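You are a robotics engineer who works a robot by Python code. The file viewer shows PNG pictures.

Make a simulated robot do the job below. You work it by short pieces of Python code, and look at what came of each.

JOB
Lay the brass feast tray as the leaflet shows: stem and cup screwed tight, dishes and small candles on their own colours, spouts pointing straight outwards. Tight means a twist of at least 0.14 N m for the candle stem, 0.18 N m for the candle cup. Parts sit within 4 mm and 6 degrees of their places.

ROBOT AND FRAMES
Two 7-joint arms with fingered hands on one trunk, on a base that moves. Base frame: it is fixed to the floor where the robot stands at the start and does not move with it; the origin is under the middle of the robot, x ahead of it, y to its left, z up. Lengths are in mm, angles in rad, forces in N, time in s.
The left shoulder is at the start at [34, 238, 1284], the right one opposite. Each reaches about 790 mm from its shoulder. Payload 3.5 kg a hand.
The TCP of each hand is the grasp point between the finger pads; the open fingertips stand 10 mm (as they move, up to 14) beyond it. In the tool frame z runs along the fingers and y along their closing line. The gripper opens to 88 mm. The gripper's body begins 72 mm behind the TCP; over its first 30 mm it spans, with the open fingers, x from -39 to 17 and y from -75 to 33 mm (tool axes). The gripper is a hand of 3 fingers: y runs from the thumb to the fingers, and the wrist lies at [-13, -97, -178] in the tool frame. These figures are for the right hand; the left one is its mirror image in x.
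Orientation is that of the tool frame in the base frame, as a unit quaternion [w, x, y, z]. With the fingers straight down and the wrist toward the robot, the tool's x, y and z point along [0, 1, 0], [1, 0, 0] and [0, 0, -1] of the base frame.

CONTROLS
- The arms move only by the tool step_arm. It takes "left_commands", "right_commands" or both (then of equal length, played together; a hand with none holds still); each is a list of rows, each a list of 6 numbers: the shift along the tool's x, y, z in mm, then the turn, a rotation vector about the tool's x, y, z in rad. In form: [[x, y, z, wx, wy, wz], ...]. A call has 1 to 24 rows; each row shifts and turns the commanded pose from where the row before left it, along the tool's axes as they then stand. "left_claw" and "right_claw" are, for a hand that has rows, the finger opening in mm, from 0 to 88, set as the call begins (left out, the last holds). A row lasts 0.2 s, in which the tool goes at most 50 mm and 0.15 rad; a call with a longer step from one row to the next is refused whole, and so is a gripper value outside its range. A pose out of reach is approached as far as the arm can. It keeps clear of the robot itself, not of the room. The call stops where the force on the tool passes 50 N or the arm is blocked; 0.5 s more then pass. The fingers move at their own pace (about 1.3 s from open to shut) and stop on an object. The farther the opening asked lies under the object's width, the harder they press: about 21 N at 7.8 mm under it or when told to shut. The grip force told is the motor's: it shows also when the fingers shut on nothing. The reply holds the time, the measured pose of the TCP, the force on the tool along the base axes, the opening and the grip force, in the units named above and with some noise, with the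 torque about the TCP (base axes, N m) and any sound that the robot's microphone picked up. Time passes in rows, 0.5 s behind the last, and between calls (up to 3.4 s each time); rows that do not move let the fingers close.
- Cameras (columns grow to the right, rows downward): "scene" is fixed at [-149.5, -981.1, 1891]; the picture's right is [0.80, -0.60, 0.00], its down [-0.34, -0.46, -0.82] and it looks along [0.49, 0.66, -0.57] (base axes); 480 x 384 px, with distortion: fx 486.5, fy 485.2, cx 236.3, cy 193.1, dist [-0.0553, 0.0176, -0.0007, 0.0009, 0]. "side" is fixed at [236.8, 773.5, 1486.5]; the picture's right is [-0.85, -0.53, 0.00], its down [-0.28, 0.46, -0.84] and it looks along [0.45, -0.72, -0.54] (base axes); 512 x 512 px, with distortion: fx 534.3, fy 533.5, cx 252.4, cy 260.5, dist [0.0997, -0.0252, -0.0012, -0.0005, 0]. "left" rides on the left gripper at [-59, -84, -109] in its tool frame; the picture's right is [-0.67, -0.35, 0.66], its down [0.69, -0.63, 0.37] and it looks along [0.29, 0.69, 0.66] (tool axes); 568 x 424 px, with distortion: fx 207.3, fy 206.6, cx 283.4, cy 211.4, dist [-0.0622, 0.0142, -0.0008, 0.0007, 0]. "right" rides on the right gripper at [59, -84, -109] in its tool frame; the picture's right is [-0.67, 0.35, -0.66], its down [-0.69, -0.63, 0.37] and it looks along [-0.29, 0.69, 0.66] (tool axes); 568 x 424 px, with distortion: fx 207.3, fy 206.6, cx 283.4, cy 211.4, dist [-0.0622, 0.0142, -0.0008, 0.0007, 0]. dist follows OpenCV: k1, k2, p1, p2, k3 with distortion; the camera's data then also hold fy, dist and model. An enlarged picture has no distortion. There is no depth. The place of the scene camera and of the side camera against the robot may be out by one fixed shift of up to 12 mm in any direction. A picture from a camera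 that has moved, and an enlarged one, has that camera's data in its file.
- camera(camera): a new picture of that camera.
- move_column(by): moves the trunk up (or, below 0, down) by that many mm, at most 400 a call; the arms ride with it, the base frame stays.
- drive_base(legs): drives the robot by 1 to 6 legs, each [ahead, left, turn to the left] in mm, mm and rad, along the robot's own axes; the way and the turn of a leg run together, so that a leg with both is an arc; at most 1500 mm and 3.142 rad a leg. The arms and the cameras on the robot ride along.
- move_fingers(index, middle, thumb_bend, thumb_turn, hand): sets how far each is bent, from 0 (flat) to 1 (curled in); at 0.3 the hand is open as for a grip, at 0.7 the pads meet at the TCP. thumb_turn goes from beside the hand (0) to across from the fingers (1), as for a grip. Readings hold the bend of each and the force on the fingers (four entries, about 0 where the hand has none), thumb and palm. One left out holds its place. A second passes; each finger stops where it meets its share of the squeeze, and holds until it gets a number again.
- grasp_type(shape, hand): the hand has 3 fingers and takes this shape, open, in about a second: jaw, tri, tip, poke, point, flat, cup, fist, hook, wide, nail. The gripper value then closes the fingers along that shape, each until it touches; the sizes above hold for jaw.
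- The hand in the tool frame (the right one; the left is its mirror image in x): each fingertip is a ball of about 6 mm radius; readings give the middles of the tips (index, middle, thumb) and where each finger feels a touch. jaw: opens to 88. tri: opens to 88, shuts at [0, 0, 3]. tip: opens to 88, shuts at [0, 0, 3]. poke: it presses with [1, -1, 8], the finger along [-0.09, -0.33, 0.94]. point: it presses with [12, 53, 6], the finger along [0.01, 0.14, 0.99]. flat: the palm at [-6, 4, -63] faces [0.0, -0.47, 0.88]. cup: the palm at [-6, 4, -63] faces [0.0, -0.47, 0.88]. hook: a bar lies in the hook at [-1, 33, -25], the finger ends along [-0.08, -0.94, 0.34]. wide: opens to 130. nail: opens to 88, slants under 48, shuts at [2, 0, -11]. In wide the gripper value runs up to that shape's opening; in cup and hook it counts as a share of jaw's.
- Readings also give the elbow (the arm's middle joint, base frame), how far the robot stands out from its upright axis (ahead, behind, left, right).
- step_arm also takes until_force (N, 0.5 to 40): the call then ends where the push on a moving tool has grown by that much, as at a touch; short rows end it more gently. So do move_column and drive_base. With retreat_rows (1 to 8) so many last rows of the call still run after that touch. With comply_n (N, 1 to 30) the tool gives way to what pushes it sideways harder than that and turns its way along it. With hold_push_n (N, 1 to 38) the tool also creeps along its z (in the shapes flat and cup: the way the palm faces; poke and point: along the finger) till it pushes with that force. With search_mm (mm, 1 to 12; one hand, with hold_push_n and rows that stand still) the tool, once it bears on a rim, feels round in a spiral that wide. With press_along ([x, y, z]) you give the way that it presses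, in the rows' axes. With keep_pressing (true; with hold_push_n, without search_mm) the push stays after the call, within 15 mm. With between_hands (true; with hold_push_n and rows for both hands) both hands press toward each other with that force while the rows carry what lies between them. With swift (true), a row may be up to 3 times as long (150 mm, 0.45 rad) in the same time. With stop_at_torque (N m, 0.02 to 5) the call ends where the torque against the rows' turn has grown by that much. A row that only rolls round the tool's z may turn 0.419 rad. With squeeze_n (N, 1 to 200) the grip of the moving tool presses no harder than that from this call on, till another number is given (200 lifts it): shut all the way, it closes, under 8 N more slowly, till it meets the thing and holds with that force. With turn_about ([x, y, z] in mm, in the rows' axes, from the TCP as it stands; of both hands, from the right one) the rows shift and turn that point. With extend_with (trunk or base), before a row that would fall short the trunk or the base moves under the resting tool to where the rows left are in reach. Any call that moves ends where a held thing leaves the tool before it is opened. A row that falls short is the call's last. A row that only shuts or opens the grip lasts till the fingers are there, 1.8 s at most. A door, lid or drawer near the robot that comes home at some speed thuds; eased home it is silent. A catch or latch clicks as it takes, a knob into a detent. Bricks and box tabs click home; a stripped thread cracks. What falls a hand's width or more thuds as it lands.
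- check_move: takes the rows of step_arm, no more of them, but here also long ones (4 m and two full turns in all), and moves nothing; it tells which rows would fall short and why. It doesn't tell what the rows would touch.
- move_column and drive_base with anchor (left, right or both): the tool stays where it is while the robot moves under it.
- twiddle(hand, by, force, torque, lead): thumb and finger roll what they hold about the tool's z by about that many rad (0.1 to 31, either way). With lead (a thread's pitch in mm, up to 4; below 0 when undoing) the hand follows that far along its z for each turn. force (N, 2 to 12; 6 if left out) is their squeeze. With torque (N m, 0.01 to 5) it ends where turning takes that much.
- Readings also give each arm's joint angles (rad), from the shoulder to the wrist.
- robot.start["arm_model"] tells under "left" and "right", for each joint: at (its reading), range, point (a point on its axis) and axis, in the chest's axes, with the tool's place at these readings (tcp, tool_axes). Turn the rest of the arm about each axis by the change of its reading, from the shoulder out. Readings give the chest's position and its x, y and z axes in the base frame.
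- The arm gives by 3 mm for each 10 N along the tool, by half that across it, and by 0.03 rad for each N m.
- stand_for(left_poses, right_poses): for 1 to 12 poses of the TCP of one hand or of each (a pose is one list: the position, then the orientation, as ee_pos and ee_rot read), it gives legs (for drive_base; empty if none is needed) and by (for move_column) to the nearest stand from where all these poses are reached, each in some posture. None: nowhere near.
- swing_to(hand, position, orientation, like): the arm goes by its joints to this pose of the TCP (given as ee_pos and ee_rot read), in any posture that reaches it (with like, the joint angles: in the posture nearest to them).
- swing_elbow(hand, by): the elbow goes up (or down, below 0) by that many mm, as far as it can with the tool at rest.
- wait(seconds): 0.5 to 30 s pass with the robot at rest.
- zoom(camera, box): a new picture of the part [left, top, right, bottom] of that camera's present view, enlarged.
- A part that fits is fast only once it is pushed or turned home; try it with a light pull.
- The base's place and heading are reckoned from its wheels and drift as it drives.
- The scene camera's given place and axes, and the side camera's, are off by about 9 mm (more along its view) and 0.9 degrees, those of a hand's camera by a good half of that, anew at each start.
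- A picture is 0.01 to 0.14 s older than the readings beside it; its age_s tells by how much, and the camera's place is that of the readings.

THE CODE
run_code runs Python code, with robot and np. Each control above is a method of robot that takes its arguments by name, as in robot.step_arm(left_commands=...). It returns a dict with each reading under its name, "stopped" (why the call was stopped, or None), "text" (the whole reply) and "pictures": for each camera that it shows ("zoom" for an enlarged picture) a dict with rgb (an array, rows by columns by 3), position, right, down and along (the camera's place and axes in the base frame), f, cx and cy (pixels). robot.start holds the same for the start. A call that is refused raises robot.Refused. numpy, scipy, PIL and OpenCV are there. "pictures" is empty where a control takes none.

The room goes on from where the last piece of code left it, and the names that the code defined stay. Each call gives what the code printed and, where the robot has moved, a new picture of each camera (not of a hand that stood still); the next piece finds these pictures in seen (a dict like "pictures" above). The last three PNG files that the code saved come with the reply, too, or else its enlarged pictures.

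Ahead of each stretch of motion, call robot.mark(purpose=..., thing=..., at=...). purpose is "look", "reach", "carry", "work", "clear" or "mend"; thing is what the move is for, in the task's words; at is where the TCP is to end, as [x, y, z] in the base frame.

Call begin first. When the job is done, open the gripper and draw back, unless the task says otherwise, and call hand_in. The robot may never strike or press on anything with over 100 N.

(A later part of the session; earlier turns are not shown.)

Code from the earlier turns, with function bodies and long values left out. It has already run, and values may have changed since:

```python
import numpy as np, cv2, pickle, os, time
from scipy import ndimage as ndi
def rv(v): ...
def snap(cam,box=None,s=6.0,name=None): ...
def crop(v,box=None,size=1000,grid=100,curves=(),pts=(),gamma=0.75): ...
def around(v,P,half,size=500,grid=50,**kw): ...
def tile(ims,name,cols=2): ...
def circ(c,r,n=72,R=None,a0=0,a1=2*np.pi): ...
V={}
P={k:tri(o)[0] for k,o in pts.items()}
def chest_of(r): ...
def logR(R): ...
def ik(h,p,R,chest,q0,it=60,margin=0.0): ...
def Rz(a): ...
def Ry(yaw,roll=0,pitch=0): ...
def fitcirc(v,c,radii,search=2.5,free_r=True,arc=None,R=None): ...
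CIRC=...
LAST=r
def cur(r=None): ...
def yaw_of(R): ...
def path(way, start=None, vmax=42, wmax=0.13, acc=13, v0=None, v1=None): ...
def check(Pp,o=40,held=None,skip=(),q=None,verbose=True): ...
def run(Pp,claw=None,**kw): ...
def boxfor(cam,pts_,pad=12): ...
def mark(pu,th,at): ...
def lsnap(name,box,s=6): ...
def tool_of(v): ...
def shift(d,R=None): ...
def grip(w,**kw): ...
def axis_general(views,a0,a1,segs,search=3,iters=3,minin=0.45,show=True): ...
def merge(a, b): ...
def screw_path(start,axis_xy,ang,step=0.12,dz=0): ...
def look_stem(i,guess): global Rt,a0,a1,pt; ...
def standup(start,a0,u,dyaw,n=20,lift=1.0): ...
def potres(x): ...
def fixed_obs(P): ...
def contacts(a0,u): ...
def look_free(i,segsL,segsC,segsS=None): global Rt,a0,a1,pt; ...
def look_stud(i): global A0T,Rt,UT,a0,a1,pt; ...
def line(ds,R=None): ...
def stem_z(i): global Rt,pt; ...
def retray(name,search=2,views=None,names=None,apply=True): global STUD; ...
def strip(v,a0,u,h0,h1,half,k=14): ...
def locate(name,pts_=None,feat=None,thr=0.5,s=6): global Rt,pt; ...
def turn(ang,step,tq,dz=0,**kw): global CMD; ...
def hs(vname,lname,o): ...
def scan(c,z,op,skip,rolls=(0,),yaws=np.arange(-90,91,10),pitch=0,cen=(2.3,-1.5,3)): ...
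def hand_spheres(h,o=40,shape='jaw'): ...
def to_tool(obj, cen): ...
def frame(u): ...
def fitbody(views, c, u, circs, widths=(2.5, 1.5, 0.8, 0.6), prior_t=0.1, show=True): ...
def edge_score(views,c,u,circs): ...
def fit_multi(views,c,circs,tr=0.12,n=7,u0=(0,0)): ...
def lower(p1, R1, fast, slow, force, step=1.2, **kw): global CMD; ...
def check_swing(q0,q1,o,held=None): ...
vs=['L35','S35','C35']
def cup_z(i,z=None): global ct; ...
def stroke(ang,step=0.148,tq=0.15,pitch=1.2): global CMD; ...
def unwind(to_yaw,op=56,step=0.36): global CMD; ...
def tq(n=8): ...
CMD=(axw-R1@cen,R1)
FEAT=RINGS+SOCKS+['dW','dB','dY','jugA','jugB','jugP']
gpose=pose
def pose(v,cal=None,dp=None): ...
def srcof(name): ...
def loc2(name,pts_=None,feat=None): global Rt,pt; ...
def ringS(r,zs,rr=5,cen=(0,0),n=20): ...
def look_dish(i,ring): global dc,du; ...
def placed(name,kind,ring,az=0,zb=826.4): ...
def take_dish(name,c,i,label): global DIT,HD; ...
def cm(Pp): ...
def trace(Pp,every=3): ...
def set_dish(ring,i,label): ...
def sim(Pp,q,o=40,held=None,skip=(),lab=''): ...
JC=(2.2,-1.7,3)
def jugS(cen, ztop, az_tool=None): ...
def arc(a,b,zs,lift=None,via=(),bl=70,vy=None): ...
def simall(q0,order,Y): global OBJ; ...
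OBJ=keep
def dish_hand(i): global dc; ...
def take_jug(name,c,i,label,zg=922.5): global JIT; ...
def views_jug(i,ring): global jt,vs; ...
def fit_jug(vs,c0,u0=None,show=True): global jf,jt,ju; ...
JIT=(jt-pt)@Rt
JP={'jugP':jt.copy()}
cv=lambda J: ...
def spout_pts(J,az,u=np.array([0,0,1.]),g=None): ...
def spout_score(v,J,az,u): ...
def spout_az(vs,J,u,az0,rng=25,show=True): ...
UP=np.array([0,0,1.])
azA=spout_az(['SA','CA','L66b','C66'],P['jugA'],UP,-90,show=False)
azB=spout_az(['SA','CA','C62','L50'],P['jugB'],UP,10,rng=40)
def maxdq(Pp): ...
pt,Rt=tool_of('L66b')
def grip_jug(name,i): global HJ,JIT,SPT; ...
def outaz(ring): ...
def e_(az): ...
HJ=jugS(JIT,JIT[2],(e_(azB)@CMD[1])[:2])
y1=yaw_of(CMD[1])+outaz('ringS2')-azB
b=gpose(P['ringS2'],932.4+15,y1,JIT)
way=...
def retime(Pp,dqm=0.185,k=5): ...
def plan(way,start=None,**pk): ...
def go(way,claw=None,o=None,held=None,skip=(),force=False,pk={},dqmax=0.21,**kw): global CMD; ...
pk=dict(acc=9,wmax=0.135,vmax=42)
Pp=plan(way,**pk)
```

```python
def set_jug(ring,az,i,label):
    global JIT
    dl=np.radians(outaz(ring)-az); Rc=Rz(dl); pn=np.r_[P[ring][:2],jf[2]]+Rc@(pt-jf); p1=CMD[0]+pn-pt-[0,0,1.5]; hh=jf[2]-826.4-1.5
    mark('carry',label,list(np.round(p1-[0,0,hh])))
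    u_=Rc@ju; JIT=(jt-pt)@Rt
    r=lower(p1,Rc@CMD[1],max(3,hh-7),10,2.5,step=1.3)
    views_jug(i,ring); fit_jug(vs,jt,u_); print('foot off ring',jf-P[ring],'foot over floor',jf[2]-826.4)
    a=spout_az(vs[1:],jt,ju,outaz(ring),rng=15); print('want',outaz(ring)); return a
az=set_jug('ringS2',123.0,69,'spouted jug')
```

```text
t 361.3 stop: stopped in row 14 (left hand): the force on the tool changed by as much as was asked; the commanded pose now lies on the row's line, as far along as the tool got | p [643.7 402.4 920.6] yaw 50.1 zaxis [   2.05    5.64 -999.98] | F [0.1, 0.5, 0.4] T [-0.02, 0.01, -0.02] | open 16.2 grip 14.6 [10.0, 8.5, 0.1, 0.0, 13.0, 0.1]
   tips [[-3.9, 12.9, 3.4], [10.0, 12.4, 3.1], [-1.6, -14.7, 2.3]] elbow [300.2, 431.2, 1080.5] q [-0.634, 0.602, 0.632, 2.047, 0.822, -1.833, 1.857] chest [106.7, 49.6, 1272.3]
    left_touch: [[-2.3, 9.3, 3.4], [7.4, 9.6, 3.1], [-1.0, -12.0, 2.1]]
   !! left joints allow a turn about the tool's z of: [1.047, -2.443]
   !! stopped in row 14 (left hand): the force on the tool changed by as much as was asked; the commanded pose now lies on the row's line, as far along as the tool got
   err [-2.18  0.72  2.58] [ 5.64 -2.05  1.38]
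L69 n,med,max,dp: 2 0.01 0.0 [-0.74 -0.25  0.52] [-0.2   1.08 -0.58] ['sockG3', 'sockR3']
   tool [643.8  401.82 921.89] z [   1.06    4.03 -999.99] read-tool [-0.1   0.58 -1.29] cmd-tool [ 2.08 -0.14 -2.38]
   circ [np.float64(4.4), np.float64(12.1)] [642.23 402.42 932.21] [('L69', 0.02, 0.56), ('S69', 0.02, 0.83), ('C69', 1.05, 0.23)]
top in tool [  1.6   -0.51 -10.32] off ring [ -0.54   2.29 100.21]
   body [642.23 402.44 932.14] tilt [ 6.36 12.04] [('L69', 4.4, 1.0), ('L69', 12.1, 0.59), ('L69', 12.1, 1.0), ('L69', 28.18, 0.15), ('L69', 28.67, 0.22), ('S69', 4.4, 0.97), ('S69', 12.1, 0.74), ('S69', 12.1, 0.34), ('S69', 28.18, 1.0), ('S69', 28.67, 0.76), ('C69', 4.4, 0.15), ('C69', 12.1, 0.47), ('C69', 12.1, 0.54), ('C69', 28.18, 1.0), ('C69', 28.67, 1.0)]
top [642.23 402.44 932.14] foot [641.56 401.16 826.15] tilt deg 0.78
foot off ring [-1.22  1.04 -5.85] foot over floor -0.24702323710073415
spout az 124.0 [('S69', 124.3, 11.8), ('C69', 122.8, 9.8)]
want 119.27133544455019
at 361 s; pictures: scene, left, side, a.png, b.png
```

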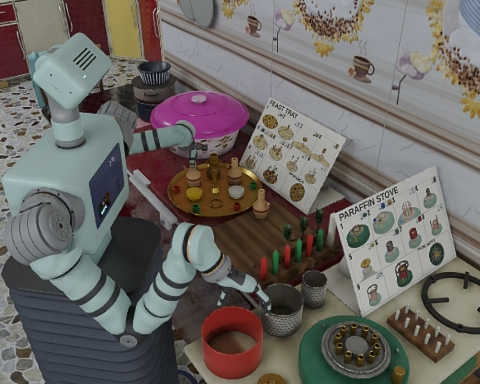

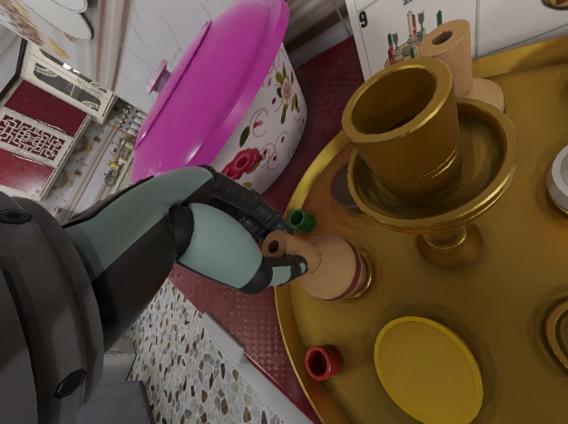

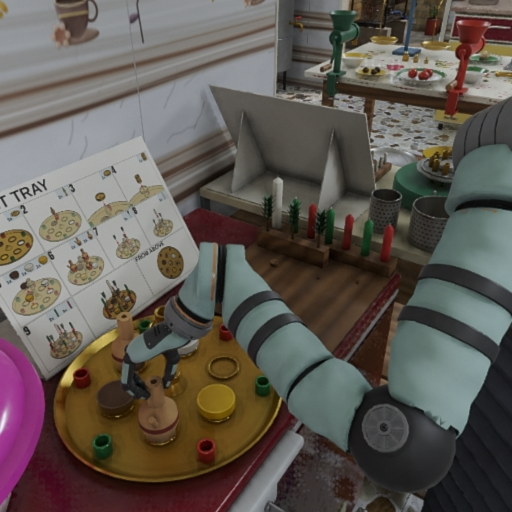

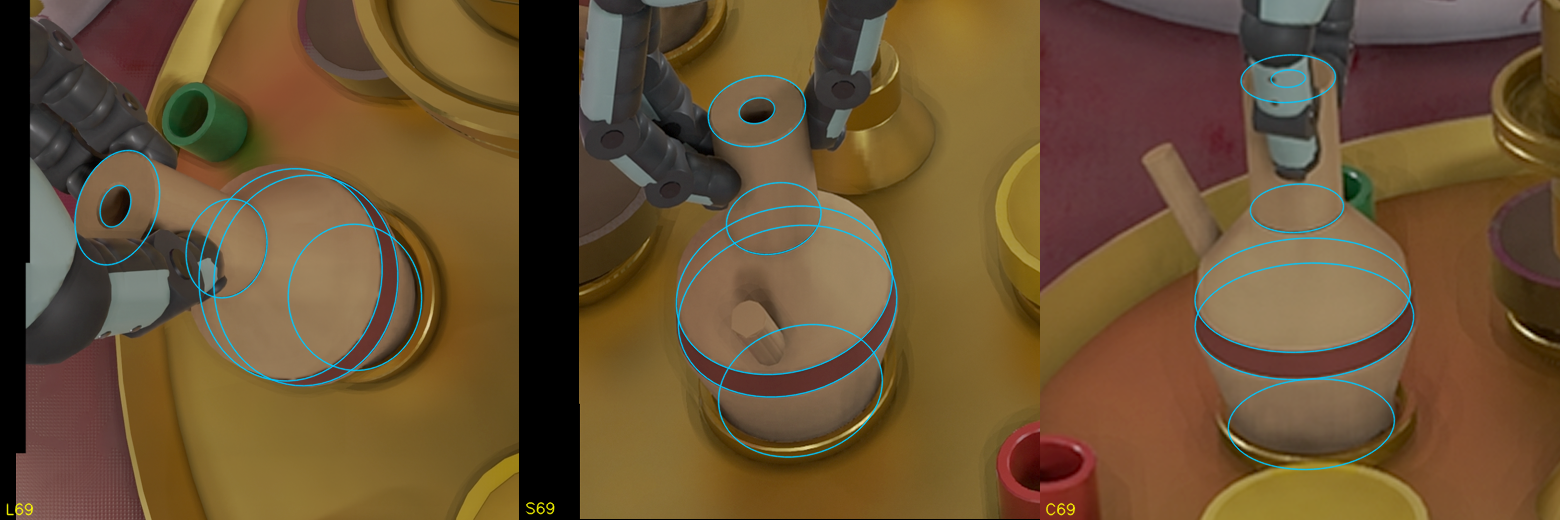

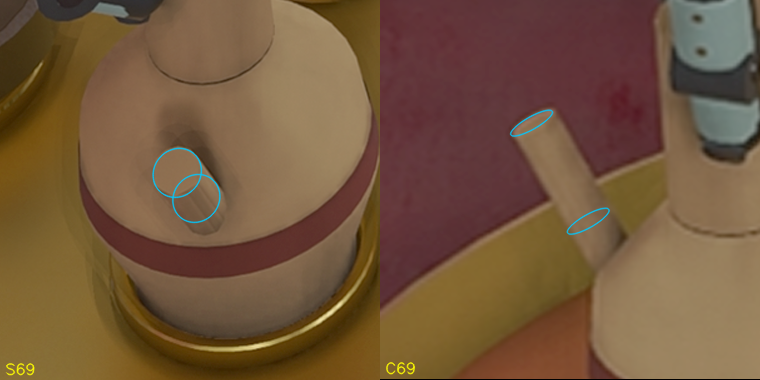

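```python
def turn_jug(ring,az,i,label,extra=0):
    global JIT
    dl=np.radians(outaz(ring)-az+extra); Rc=Rz(dl); pn=np.r_[(jf[:2]+P[ring][:2])/2,jt[2]]+Rc@(pt-jt); p1=CMD[0]+pn-pt
    mark('work',label,list(np.round(p1))); JIT=(jt-pt)@Rt
    go([(p1,Rc@CMD[1],0)],skip=('rings',),pk=dict(wmax=0.04))
    views_jug(i,ring); fit_jug(vs,jt,UP,show=False); print('foot off ring',jf-P[ring],'foot over floor',jf[2]-826.4)
    a=spout_az(vs[1:],jt,ju,outaz(ring),rng=15); print('want',outaz(ring)); return a
az=turn_jug('ringS2',124.0,70,'spouted jug',extra=-0.5)
```

```text
rows 6 ik True {'hand': (44.3, 'pan', 'row0', 6), 'arm': (107.6, 'cup', 'row0', 0), 'held': (999,)} end elbow [ 299.32  441.58 1089.51] q [-0.67  0.62  0.62  2.04  0.81 -1.73  1.76]
   max dq 0.03
t 363.0 stop: None | p [642.3 399.5 922.2] yaw 45.1 zaxis [    1.85    -0.76 -1000.  ] | F [-0.2, -0.6, -1.1] T [0.03, -0.04, -0.01] | open 16.1 grip 15.1 [9.8, 9.8, 0.0, 0.0, 13.2, 0.1]
   tips [[-4.9, 12.4, 4.0], [8.9, 13.0, 2.8], [1.3, -15.4, 1.7]] elbow [293.6, 440.7, 1092.6] q [-0.677, 0.616, 0.628, 2.058, 0.817, -1.731, 1.765] chest [106.8, 49.7, 1272.3]
    left_touch: [[-3.2, 10.2, 2.9], [7.1, 10.9, 3.4], [1.9, -11.7, 2.1]]
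   !! left joints allow a turn about the tool's z of: [1.047, -2.443]
   err [-3.46 -0.25  2.69] [-0.77 -1.85  4.6 ]
L70 n,med,max,dp: 2 0.01 0.0 [0.03 0.01 0.15] [-0.14  0.37 -0.78] ['sockG3', 'sockR3']
   tool [643.22 399.81 922.03] z [    1.32    -1.55 -1000.  ] read-tool [-0.92 -0.31  0.17] cmd-tool [ 2.54 -0.06 -2.52]
   circ [np.float64(4.4), np.float64(12.1)] [641.68 401.   932.37] [('L70', 0.04, 0.53), ('S70', 0.05, 0.77), ('C70', 0.4, 0.23)]
top in tool [  1.91  -0.25 -10.34] off ring [ -1.1    0.87 100.37]
   body [641.71 400.99 932.26] tilt [8.6  9.08] [('L70', 4.4, 0.97), ('L70', 12.1, 0.39), ('L70', 12.1, 0.94), ('L70', 28.18, 0.17), ('L70', 28.67, 0.49), ('S70', 4.4, 0.97), ('S70', 12.1, 0.64), ('S70', 12.1, 0.37), ('S70', 28.18, 0.82), ('S70', 28.67, 0.73), ('C70', 4.4, 0.36), ('C70', 12.1, 0.4), ('C70', 12.1, 0.57), ('C70', 28.18, 0.93), ('C70', 28.67, 1.0)]
top [641.71 400.99 932.26] foot [640.8  400.03 826.27] tilt deg 0.72
foot off ring [-1.98 -0.1  -5.73] foot over floor -0.12726901629639542
spout az 114.0 [('S70', 114.3, 9.9), ('C70', 113.3, 11.2)]
want 119.27133544455019
at 363 s; pictures: scene, left, side, b.png
```

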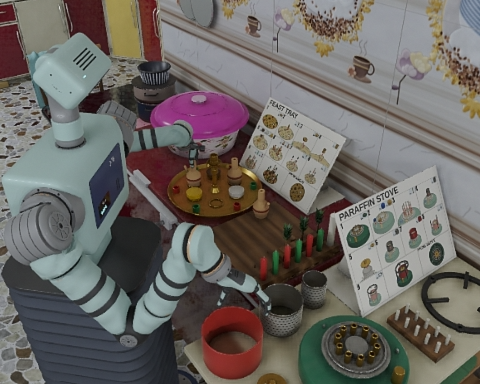

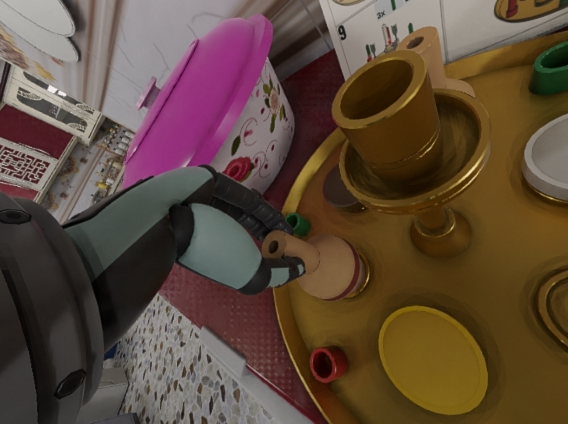

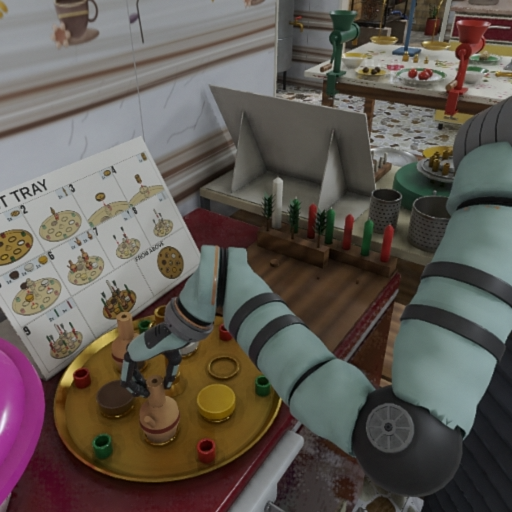

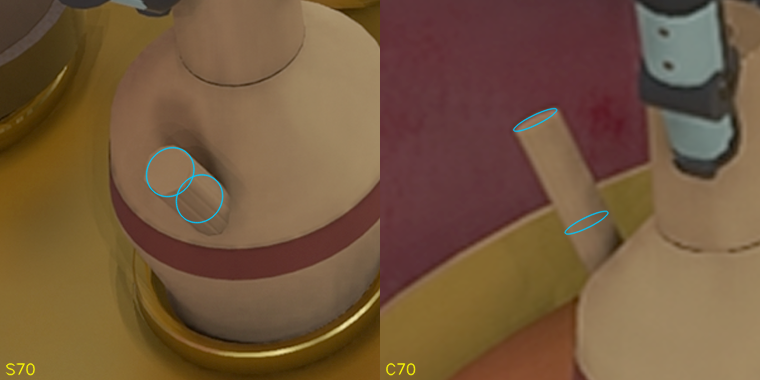

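```python
def turn_jug(ring,deg,i,label):
    global JIT
    Rc=Rz(np.radians(deg)); c=jt-10*ju; pn=c+Rc@(pt-c); p1=CMD[0]+pn-pt
    mark('work',label,list(np.round(p1))); JIT=(jt-pt)@Rt
    go([(p1,Rc@CMD[1],0)],skip=('rings',),pk=dict(wmax=0.03))
    views_jug(i,ring); fit_jug(vs,jt,UP,show=False); print('foot off ring',jf-P[ring],'foot over floor',jf[2]-826.4)
    a=spout_az(vs[1:],jt,ju,outaz(ring),rng=15); print('want',outaz(ring)); return a
az=turn_jug('ringS2',3.6,71,'spouted jug')
```

```text
rows 6 ik True {'hand': (43.9, 'pan', 'row6', 6), 'arm': (108.9, 'cup', 'row6', 0), 'held': (999,)} end elbow [ 303.04  435.56 1082.06] q [-0.63  0.61  0.62  2.04  0.82 -1.8   1.83]
   max dq 0.02
t 364.5 stop: None | p [642.5 399.3 922.1] yaw 48.3 zaxis [   4.45    0.45 -999.99] | F [-0.4, -0.4, -1.1] T [0.0, -0.02, -0.02] | open 16.8 grip 15.1 [10.2, 9.2, 0.0, 0.1, 12.8, 0.1]
   tips [[-4.9, 12.4, 4.0], [8.9, 13.0, 2.8], [1.3, -15.4, 1.7]] elbow [299.6, 434.7, 1084.4] q [-0.646, 0.602, 0.63, 2.054, 0.817, -1.801, 1.826] chest [106.8, 49.7, 1272.3]
    left_touch: [[-3.4, 9.1, 3.2], [5.5, 10.8, 2.4], [0.3, -10.2, 2.6]]
   !! left joints allow a turn about the tool's z of: [1.047, -2.443]
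   err [-3.32 -0.55  2.59] [ 0.45 -4.45 -1.79]
L71 n,med,max,dp: 2 0.02 0.0 [-0.39  0.17 -0.21] [-0.5   1.19 -1.19] ['sockG3', 'sockR3']
   tool [643.35 399.67 921.92] z [    2.46     0.55 -1000.  ] read-tool [-0.85 -0.37  0.18] cmd-tool [ 2.48  0.18 -2.41]
   circ [np.float64(4.4), np.float64(12.1)] [641.61 400.86 932.01] [('L71', 0.1, 0.63), ('S71', 0.14, 0.79), ('C71', 1.32, 0.26)]
top in tool [  2.07  -0.25 -10.09] off ring [ -1.17   0.73 100.01]
   body [641.53 400.92 932.01] tilt [5.37 0.82] [('L71', 4.4, 0.76), ('L71', 12.1, 0.61), ('L71', 12.1, 0.89), ('L71', 28.18, 0.45), ('L71', 28.67, 0.05), ('S71', 4.4, 0.91), ('S71', 12.1, 0.68), ('S71', 12.1, 0.34), ('S71', 28.18, 1.0), ('S71', 28.67, 0.97), ('C71', 4.4, 0.09), ('C71', 12.1, 0.48), ('C71', 12.1, 0.29), ('C71', 28.18, 0.97), ('C71', 28.67, 1.0)]
top [641.53 400.92 932.01] foot [640.96 400.83 826.01] tilt deg 0.31
foot off ring [-1.82  0.7  -5.99] foot over floor -0.38584135376311224
spout az 114.5 [('S71', 115.3, 10.5), ('C71', 113.5, 11.2)]
want 119.27133544455019
at 364 s; pictures: scene, left, side, b.png
```

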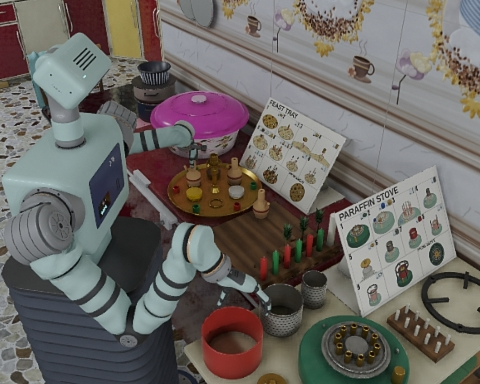

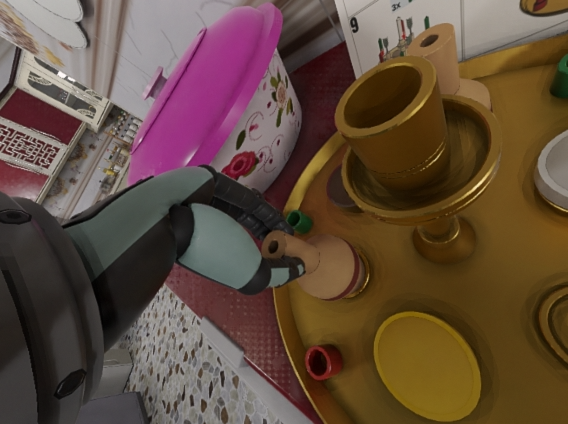

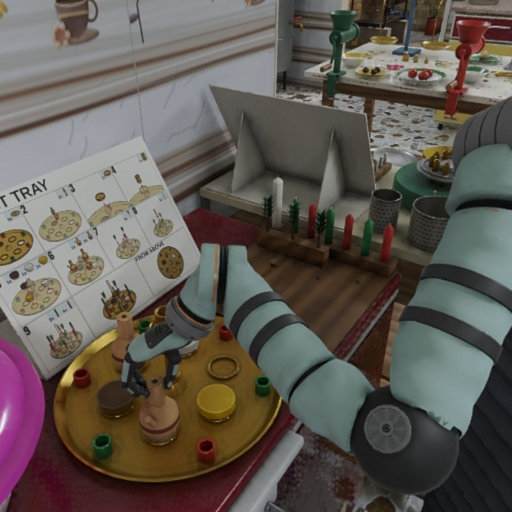

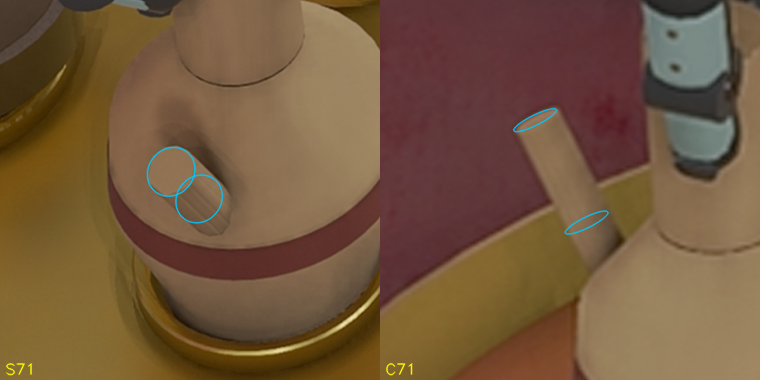

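```python
az=turn_jug('ringS2',4.0,72,'spouted jug')
```

```text
rows 6 ik True {'hand': (42.0, 'pan', 'row6', 6), 'arm': (105.5, 'cup', 'row6', 0), 'held': (999,)} end elbow [ 307.43  428.11 1073.66] q [-0.6   0.59  0.63  2.03  0.82 -1.88  1.9 ]
   max dq 0.02
t 365.8 stop: None | p [642.3 399.1 922.1] yaw 52.1 zaxis [   -0.65    -1.89 -1000.  ] | F [0.2, -0.2, 0.1] T [-0.03, -0.01, -0.04] | open 16.4 grip 15.4 [9.3, 7.7, 0.1, 0.1, 12.1, 0.0]
   tips [[-4.9, 12.4, 4.0], [10.0, 12.9, 2.9], [-1.7, -14.5, 1.5]] elbow [303.8, 428.5, 1074.9] q [-0.609, 0.588, 0.635, 2.049, 0.829, -1.887, 1.894] chest [106.7, 49.7, 1272.3]
    left_touch: [[-3.3, 9.9, 3.0], [7.0, 10.6, 2.7], [-0.5, -11.7, 1.4]]
   !! left joints allow a turn about the tool's z of: [1.222, -2.269]
   err [-3.6  -0.88  2.59] [-1.89  0.64 -5.84]
L72 n,med,max,dp: 2 0.01 0.0 [ 0.41  0.87 -0.53] [ 0.21 -0.1  -0.43] ['sockG3', 'sockR3']
   tool [643.08 399.37 921.85] z [   -0.94    -0.57 -1000.  ] read-tool [-0.78 -0.27  0.25] cmd-tool [ 2.83  0.61 -2.34]
   circ [np.float64(4.4), np.float64(12.1)] [641.36 400.13 931.88] [('L72', 0.1, 0.74), ('S72', 0.14, 0.82), ('C72', 0.24, 0.28)]
top in tool [  1.82  -0.47 -10.02] off ring [-1.42 -0.   99.88]
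   body [641.29 400.17 931.87] tilt [-0.35 -4.96] [('L72', 4.4, 0.73), ('L72', 12.1, 0.63), ('L72', 12.1, 0.66), ('L72', 28.18, 0.33), ('L72', 28.67, 0.0), ('S72', 4.4, 0.91), ('S72', 12.1, 0.73), ('S72', 12.1, 0.34), ('S72', 28.18, 1.0), ('S72', 28.67, 0.95), ('C72', 4.4, 0.24), ('C72', 12.1, 0.5), ('C72', 12.1, 0.91), ('C72', 28.18, 1.0), ('C72', 28.67, 1.0)]
top [641.29 400.17 931.87] foot [641.33 400.69 825.87] tilt deg 0.28
foot off ring [-1.45  0.56 -6.13] foot over floor -0.5318300744219187
spout az 121.5 [('S72', 121.8, 11.6), ('C72', 120.3, 10.3)]
want 119.27133544455019
at 366 s; pictures: scene, left, side, b.png
```

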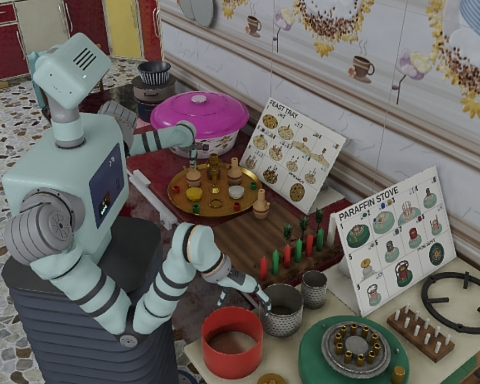

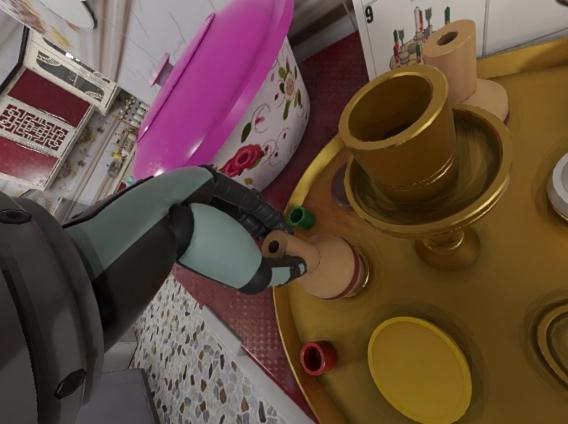

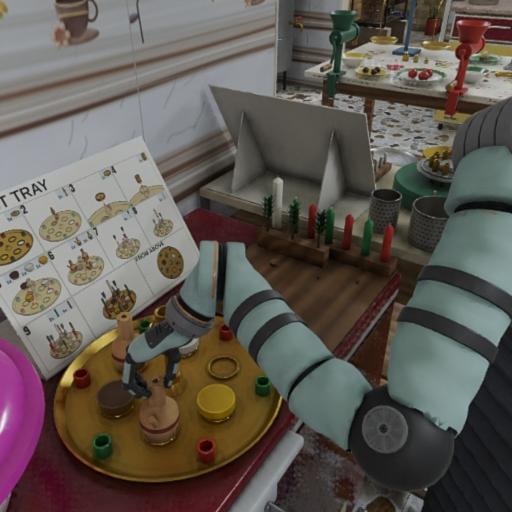

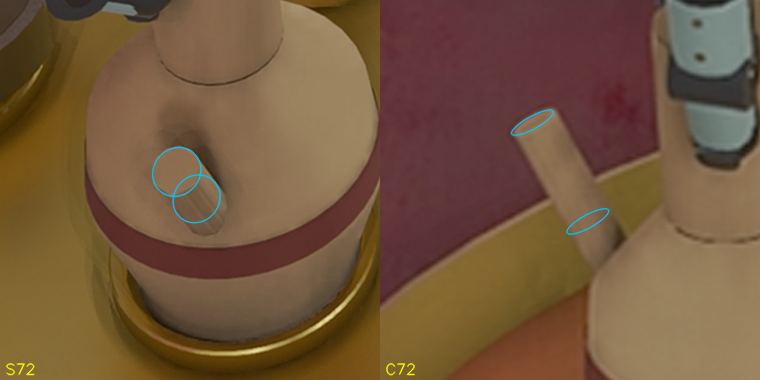

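```python
mark('clear','spouted jug',list(np.round(CMD[0]+[0,0,40])))
r=grip(44)
views_jug(73,'ringS2'); fit_jug(vs,jt,UP,show=False); print('foot off ring',jf-P['ringS2'])
az=spout_az(vs[1:],jt,ju,outaz('ringS2'),rng=15); print('want',outaz('ringS2'))
JP['jugB']=jt.copy(); placed('jugB','sjug','ringS2',np.radians(az)); FEAT.remove('ringS2')
h=gpose(P['jugA'],953,0,JC)
way=[(np.r_[CMD[0][:2],1010],CMD[1],(45,50)),([665,290,1015],None,60),(np.r_[h[0][:2],1000],h[1],(70,35)),(h[0],h[1],0)]
Pp=plan(way); sim(Pp,LAST['left_joint angles'],46,None,('jugB',)); sim(Pp[:-2],LAST['left_joint angles'],46,None,('jugB',)); cm(Pp); trace(Pp,2)
```

```text
t 367.2 stop: None | p [643.1 399.  920. ] yaw 52.1 zaxis [   -0.65    -1.89 -1000.  ] | F [0.2, 0.1, 0.1] T [0.0, -0.01, -0.01] | open 43.4 grip 0.1 [0.1, 0.0, 0.1, 0.0, 0.1, 0.1]
   tips [[-4.6, 26.8, 3.1], [10.5, 27.8, 3.0], [0.3, -30.0, 2.0]] elbow [303.8, 428.5, 1074.9] q [-0.611, 0.586, 0.634, 2.046, 0.826, -1.88, 1.89] chest [106.6, 49.5, 1272.3]
    left_mean force: [-0.13, 0.13, 0.63]
   !! left joints allow a turn about the tool's z of: [1.222, -2.269]
L73 n,med,max,dp: 2 0.01 0.0 [-0.14  0.62  0.35] [ 0.27  0.77 -1.03] ['sockG3', 'sockR3']
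   tool [642.79 399.68 920.8 ] z [   -1.89    -1.4  -1000.  ] read-tool [ 0.31 -0.68 -0.8 ] cmd-tool [ 3.11  0.3  -1.29]
   circ [np.float64(4.4), np.float64(12.1)] [641.33 400.4  931.96] [('L73', 0.09, 0.75), ('S73', 0.04, 0.76), ('C73', 0.98, 0.31)]
top in tool [  1.6   -0.36 -11.16] off ring [-1.45  0.27 99.96]
   body [641.38 400.46 931.94] tilt [3.72 0.96] [('L73', 4.4, 1.0), ('L73', 12.1, 0.58), ('L73', 12.1, 0.91), ('L73', 28.18, 0.12), ('L73', 28.67, 0.32), ('S73', 4.4, 0.94), ('S73', 12.1, 0.63), ('S73', 12.1, 0.37), ('S73', 28.18, 0.93), ('S73', 28.67, 0.73), ('C73', 4.4, 0.33), ('C73', 12.1, 0.43), ('C73', 12.1, 0.4), ('C73', 28.18, 0.97), ('C73', 28.67, 1.0)]
top [641.38 400.46 931.94] foot [640.99 400.36 825.94] tilt deg 0.22
foot off ring [-1.79  0.23 -6.05]
spout az 121.8 [('S73', 122.3, 11.4), ('C73', 120.5, 10.0)]
want 119.27133544455019
         n14 ok=1 {'hand': (16, 'jugA', 14), 'arm': (106, 'cup', 0), 'held': (999,)} lim (0.24, 4) |q6|>1.85 dq 0.14 elb [ 477.  333. 1067.] [ 0.   0.8  0.   2.   0.9 -1.8  1.6]
         n12 ok=1 {'hand': (22, 'cup', 6), 'arm': (106, 'cup', 0), 'held': (999,)} lim (0.24, 4) |q6|>1.88 dq 0.14 elb [ 482.  333. 1072.] [ 0.   0.8  0.1  2.   1.  -1.9  1.6]
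every row is in reach
   [646. 400. 920.] 52 True [-0.6   0.59  0.63  2.03  0.82 -1.88  1.89] [ 307.  428. 1073.]
   [646. 400. 949.] 52 True [-0.59  0.61  0.69  2.09  0.92 -2.    1.92] [ 312.  431. 1077.]
   [ 651.  372. 1009.] 48 True [-0.54  0.68  0.78  2.21  1.17 -2.28  2.01] [ 338.  432. 1084.]
   [ 666.  294. 1013.] 35 True [-0.42  0.75  0.62  2.27  1.2  -2.31  2.01] [ 376.  418. 1079.]
   [ 688.  217. 1010.] 22 True [-0.26  0.81  0.43  2.24  1.16 -2.25  1.92] [ 421.  394. 1077.]
   [ 713.  141. 1004.] 9 True [-0.07  0.85  0.23  2.14  1.1  -2.12  1.77] [ 464.  359. 1077.]
   [729.  91. 978.] 0 True [ 0.04  0.84  0.08  2.02  0.98 -1.94  1.61] [ 482.  333. 1072.]
   [730.  88. 956.] 0 True [ 0.03  0.82  0.04  1.98  0.9  -1.85  1.57] [ 477.  333. 1067.]
at 367 s; pictures: scene, left, side, b.png
```

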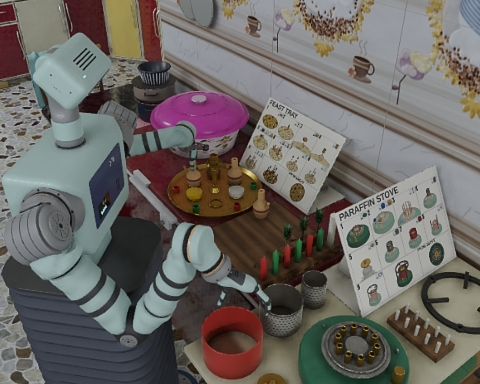

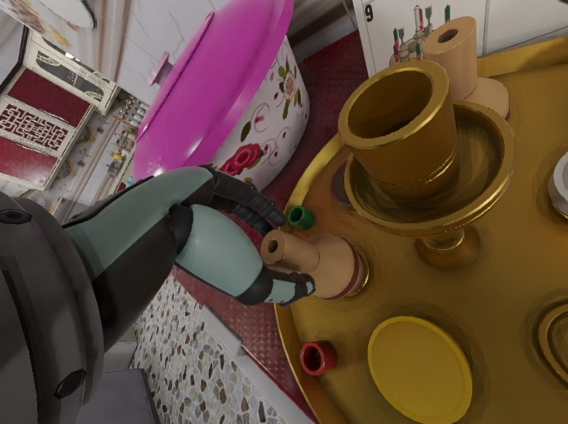

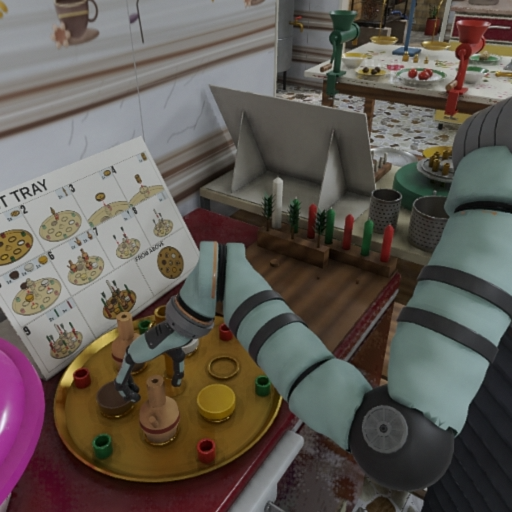

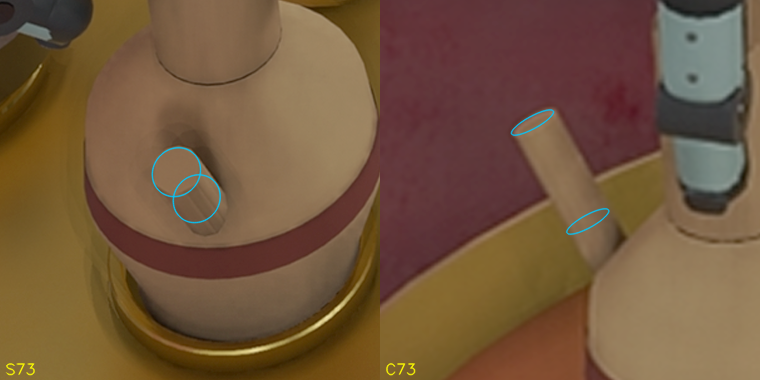

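```python
way=[(np.r_[CMD[0][:2],1016],CMD[1],(45,50)),([665,290,1021],None,60),(np.r_[h[0][:2],1000],h[1],(70,35)),(h[0],h[1],0)]
mark('reach','spouted jug',list(np.round(h[0])))
r=go(way,skip=('jugB',))
loc2('L74',pts_=[P['jugA'],P['jugA']-[0,0,100],P['jugA']+[0,-45,-30]])
f=fitcirc('L74',P['jugA'],CIRC['jugA'],3,free_r=False); print(f,'jug in tool',(f[0]-pt)@Rt)
snap('scene',[195,190,350,300],name='C74')
tile([around('L74',P['jugA']-[0,0,30],60,size=500,grid=0,curves=[circ(f[0],12.1)]),crop(V['C74'],size=700,grid=0,curves=[circ(np.r_[P[k][:2],933],9) for k in('c1','c2','c3','c4','c5','c6')]+[circ(np.r_[P[k][:2],901],3) for k in('sp1','sp2','sp3')]+[circ(np.r_[P['big'][:2],973],11)])],'a',2)
```

```text
rows 14 ik True {'hand': (14.7, 'jugA', 'row14', 20), 'arm': (105.5, 'cup', 'row0', 0), 'held': (999,)} end elbow [ 477.17  332.87 1067.64] q [ 0.03  0.82  0.04  1.98  0.9  -1.84  1.57]
   max dq 0.15
t 370.2 stop: None | p [728.6  86.8 957. ] yaw -0.0 zaxis [   1.41    7.07 -999.97] | F [-0.8, -0.2, -0.1] T [-0.03, -0.02, 0.0] | open 43.6 grip 0.0 [0.0, 0.0, 0.1, 0.0, 0.0, 0.1]
   tips [[-4.6, 26.8, 3.1], [10.5, 27.8, 3.0], [0.3, -30.0, 2.0]] elbow [476.0, 330.1, 1073.0] q [0.023, 0.833, 0.035, 2.002, 0.913, -1.868, 1.597] chest [106.6, 49.1, 1272.4]
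   !! left joints allow a turn about the tool's z of: [5.236, -2.269]
   err [-1.24 -1.22  1.  ] [ 7.07 -1.41  0.  ]
L74 n,med,max,dp: 3 0.04 0.0 [-1.18  0.74  0.67] [-1.3  -0.27  0.35] ['sockR1', 'jugA']
   tool [726.66  86.85 957.86] z [   1.42    5.73 -999.98] read-tool [ 1.94 -0.05 -0.86] cmd-tool [ 3.18  1.18 -1.86]
(array([728.12,  90.2 , 936.05]), array([ 4.4, 12.1]), np.float64(0.8222222222222222)) jug in tool [ 3.22  1.43 21.83]
at 370 s; pictures: scene, left, side, a.png
```

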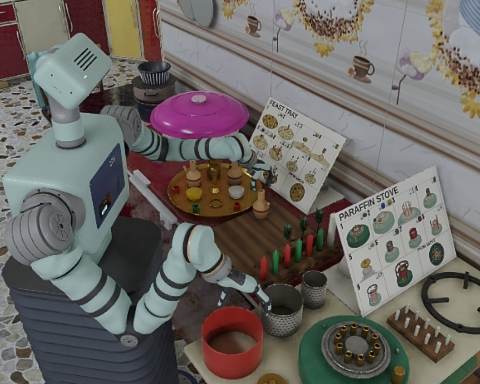

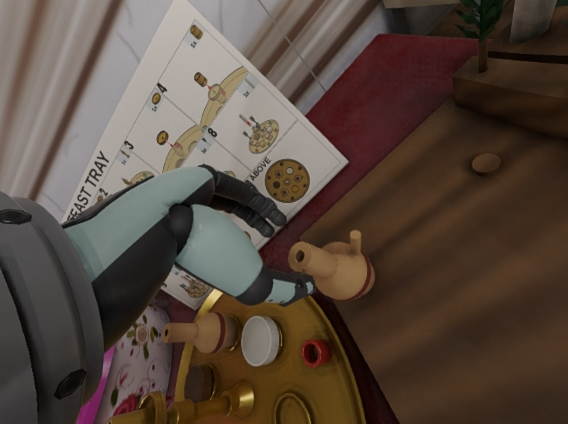

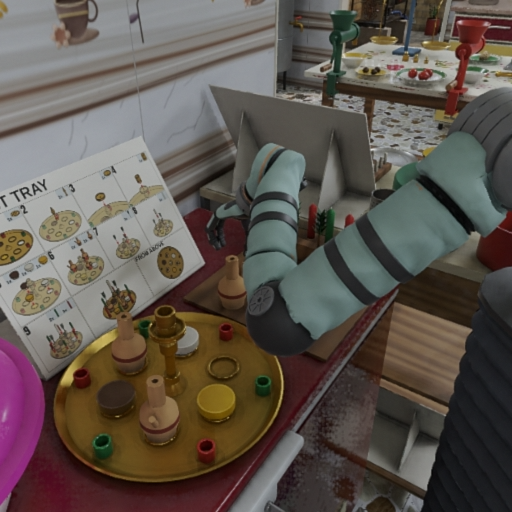

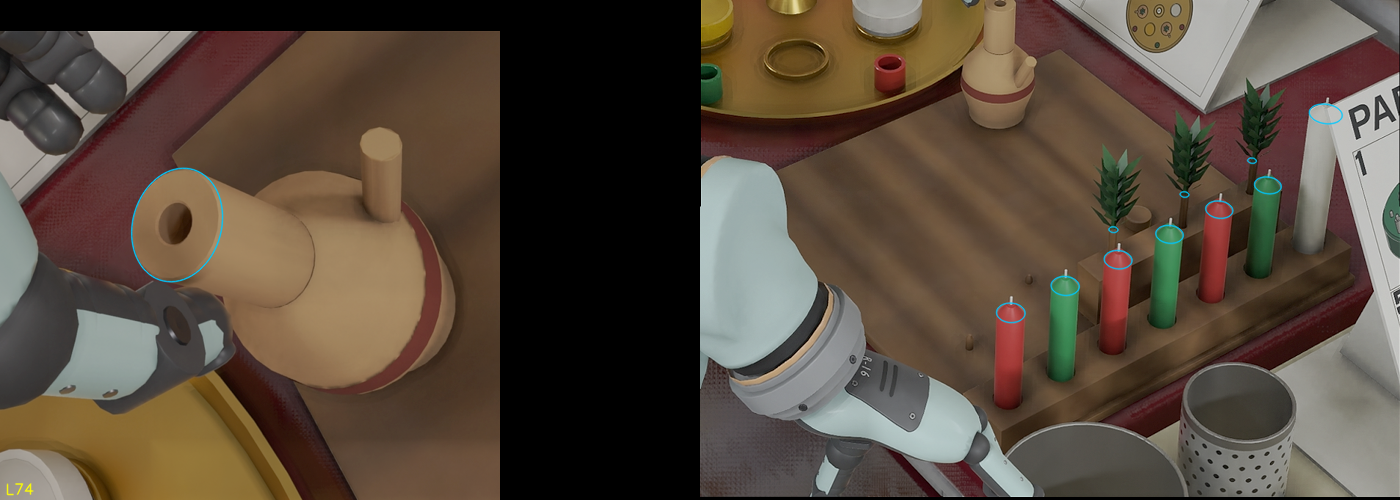

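```python
d=to_tool(np.r_[f[0][:2],922.5],(2.0,-0.9,3)); print(d)
mark('reach','spouted jug',list(np.round(CMD[0]+d)))
go([(CMD[0]+[d[0],d[1],-12],CMD[1],6),shift(d)+(0,)],skip=('jugA',),pk=dict(acc=7))
grip_jug('jugA',75)
snap('scene',boxfor('scene',[P['jugA'],P['jugA']-[0,0,106]],pad=24),name='C75'); snap('side',boxfor('side',[P['jugA'],P['jugA']-[0,0,106]],pad=32),name='S75')
p_,R_=tool_of('L75'); fit_jug(['C75','S75'],P['jugA'],UP,show=False); az0=spout_az(['C75','S75'],jt,ju,azA,rng=12,show=False)
HJ=jugS(JIT,JIT[2],(e_(az0)@CMD[1])[:2]); y1=yaw_of(CMD[1])+outaz('ringS1')-az0; print(y1)
b=gpose(P['ringS1'],932.4+15,y1,JIT)
way=[(CMD[0]+[0,0,44],CMD[1],(26,40)),(np.r_[b[0][:2],968],b[1],(40,22)),(b[0],b[1],0)]
pk=dict(acc=8); Pp=plan(way,**pk); sim(Pp,LAST['left_joint angles'],22,HJ); sim(Pp[:-2],LAST['left_joint angles'],22,HJ,skip=('rings',)); cm(Pp)
```

```text
[  2.36   1.33 -32.37]
rows 4 ik True {'hand': (79.6, 'rim', 'row4', 20), 'arm': (136.6, 'cup', 'row4', 6), 'held': (999,)} end elbow [ 470.96  334.68 1064.05] q [ 0.01  0.81 -0.01  1.91  0.81 -1.71  1.54]
   max dq 0.05
t 371.5 stop: None | p [729.4  87.8 925.3] yaw -0.0 zaxis [   1.41    7.07 -999.97] | F [0.3, 0.3, 0.3] T [-0.03, -0.01, 0.02] | open 43.6 grip 0.1 [0.0, 0.0, 0.1, 0.0, 0.1, 0.0]
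   tips [[-4.6, 26.8, 3.1], [10.5, 27.8, 3.0], [0.3, -30.0, 2.0]] elbow [471.0, 335.8, 1065.0] q [0.002, 0.808, -0.01, 1.932, 0.808, -1.737, 1.553] chest [106.7, 49.0, 1272.4]
   !! left joints allow a turn about the tool's z of: [5.061, -2.269]
   err [-2.8  -1.56  1.67] [ 7.07 -1.41  0.  ]
t 373.2 stop: None | p [729.5  87.8 925.7] yaw -0.0 zaxis [   1.41    7.07 -999.97] | F [-1.1, 0.6, 0.4] T [-0.02, -0.04, -0.02] | open 16.8 grip 15.0 [4.8, 3.3, 0.1, 0.1, 7.7, 0.0]
   tips [[-4.6, 13.7, 3.7], [9.3, 14.9, 4.6], [-0.3, -14.0, 1.4]] elbow [471.0, 335.8, 1065.0] q [0.003, 0.81, -0.009, 1.932, 0.808, -1.737, 1.553] chest [106.6, 49.0, 1272.4]
    left_mean force: [-0.18, -0.03, -0.13]
    left_touch: [[-3.8, 9.8, 3.5], [7.9, 10.7, 2.0], [1.1, -10.5, 1.6]]
   !! left joints allow a turn about the tool's z of: [5.061, -2.269]
jug top in tool [  2.64   0.99 -11.01] 0.5777777777777777 world [730.66  90.07 936.01]
   body [730.25  90.54 936.37] tilt [20.57 -0.28] [('C75', 4.4, 0.91), ('C75', 12.1, 0.62), ('C75', 12.1, 0.43), ('C75', 28.18, 1.0), ('C75', 28.67, 0.95), ('S75', 4.4, 0.85), ('S75', 12.1, 0.9), ('S75', 12.1, 0.06), ('S75', 28.18, 0.97), ('S75', 28.67, 1.0)]
top [730.25  90.54 936.37] foot [728.07  90.57 830.4 ] tilt deg 1.18
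spout az -91.0 [('C75', -90.8, 5.4), ('S75', -91.0, 6.5)]
-29.728664555449868
         n12 ok=1 {'hand': (50, 'pan', 11), 'arm': (129, 'cup', 12), 'held': (10, 'rings', 12)} lim (0.31, 4) |q6|>1.03 dq 0.17 elb [ 332.  473. 1146.] [-0.8  0.9  0.5  2.1  1.1 -1.   0.5]
         n10 ok=1 {'hand': (51, 'pan', 10), 'arm': (137, 'cup', 0), 'held': (20, 'rim', 0)} lim (0.31, 4) |q6|>1.06 dq 0.17 elb [ 335.  476. 1154.] [-0.8  0.9  0.5  2.2  1.2 -1.1  0.6]
every row is in reach
at 373 s; pictures: scene, left, side, a.png
```

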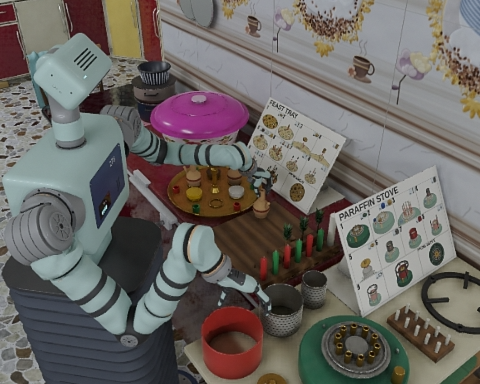

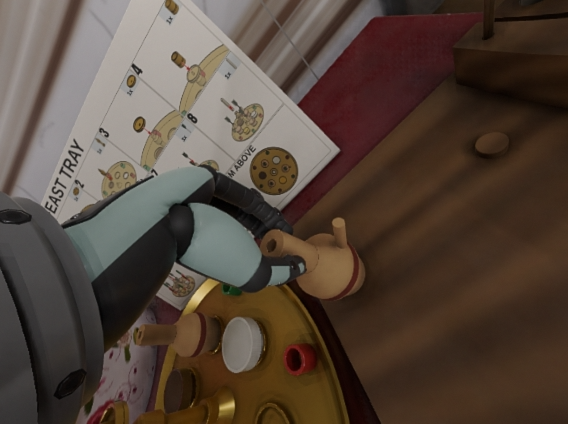

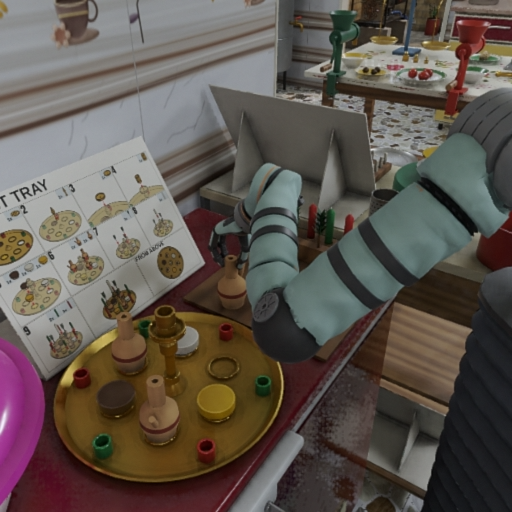

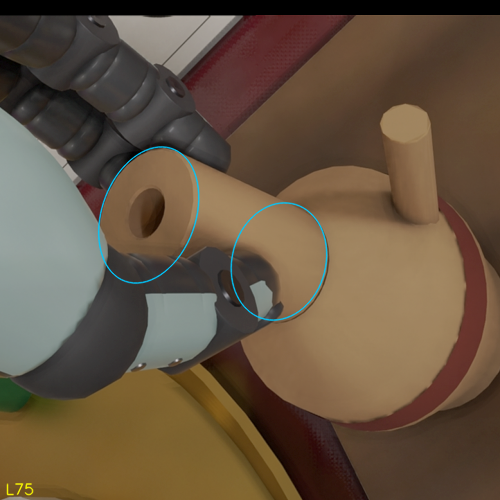

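```python
mark('carry','spouted jug',list(np.round(b[0]-[0,0,15])))
r=go(way,held=HJ,pk=pk)
views_jug(76,'ringS1'); fit_jug(vs,jt); print('foot off ring',jf-P['ringS1'])
az=spout_az(vs,jt,ju,outaz('ringS1')); print('want',outaz('ringS1'))
```

```text
rows 12 ik True {'hand': (49.6, 'pan', 'row11', 61), 'arm': (129.4, 'cup', 'row12', 0), 'held': (10.3, 'rings', 'row12', 89)} end elbow [ 332.29  472.69 1145.57] q [-0.76  0.86  0.47  2.15  1.13 -1.03  0.55]
   max dq 0.17
t 376.0 stop: None | p [635.3 241.9 938.5] yaw -29.6 zaxis [   0.28   -4.46 -999.99] | F [0.0, -0.4, -1.8] T [-0.03, -0.01, 0.0] | open 15.5 grip 15.1 [8.2, 6.3, 0.1, 0.1, 13.2, 0.1]
   tips [[-4.9, 11.8, 3.5], [8.8, 14.4, 2.8], [-0.3, -14.0, 1.4]] elbow [321.9, 472.7, 1140.9] q [-0.77, 0.833, 0.492, 2.169, 1.138, -1.056, 0.541] chest [106.3, 50.5, 1272.7]
    left_touch: [[-3.4, 9.4, 2.9], [8.2, 10.9, 2.3], [1.2, -10.6, 1.3]]
   !! left joints allow a turn about the tool's z of: [4.538, -3.84]
   err [-3.33 -0.58  2.11] [-4.46 -0.28  2.49]
L76 n,med,max,dp: 2 0.0 0.0 [ 0.07  0.59 -0.18] [ 0.55  0.12 -0.17] ['sockG2', 'sockR1']
   tool [635.6  242.33 938.34] z [   1.42   -2.87 -999.99] read-tool [-0.3  -0.43  0.16] cmd-tool [ 3.03  0.15 -1.95]
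   circ [np.float64(4.4), np.float64(12.1)] [638.08 245.72 949.14] [('L76', 0.07, 0.54), ('S76', 0.09, 0.52), ('C76', 0.19, 0.55)]
top in tool [  4.15   0.51 -10.8 ] off ring [ -2.72   1.44 117.14]
   circ [np.float64(28.18)] [636.86 245.11 883.86] [('L76', 0.03, 0.54), ('S76', 0.06, 0.81), ('C76', 0.36, 0.94)]
   body [638.04 245.75 949.2 ] tilt [29.39 14.08] [('L76', 4.4, 0.97), ('L76', 12.1, 0.38), ('L76', 12.1, 1.0), ('L76', 28.18, 0.05), ('L76', 28.67, 0.86), ('S76', 4.4, 0.79), ('S76', 12.1, 0.51), ('S76', 12.1, 0.26), ('S76', 28.18, 0.97), ('S76', 28.67, 0.92), ('C76', 4.4, 1.0), ('C76', 12.1, 0.72), ('C76', 12.1, 0.23), ('C76', 28.18, 0.95), ('C76', 28.67, 0.97)]
top [638.04 245.75 949.2 ] foot [634.93 244.25 843.26] tilt deg 1.87
foot off ring [-5.87 -0.03 11.26]
spout az -122.5 [('L76', -122.0, 9.7), ('S76', -122.7, 5.0), ('C76', -123.2, 4.4)]
want -120.72866455544987
at 376 s; pictures: scene, left, side, a.png, b.png
```

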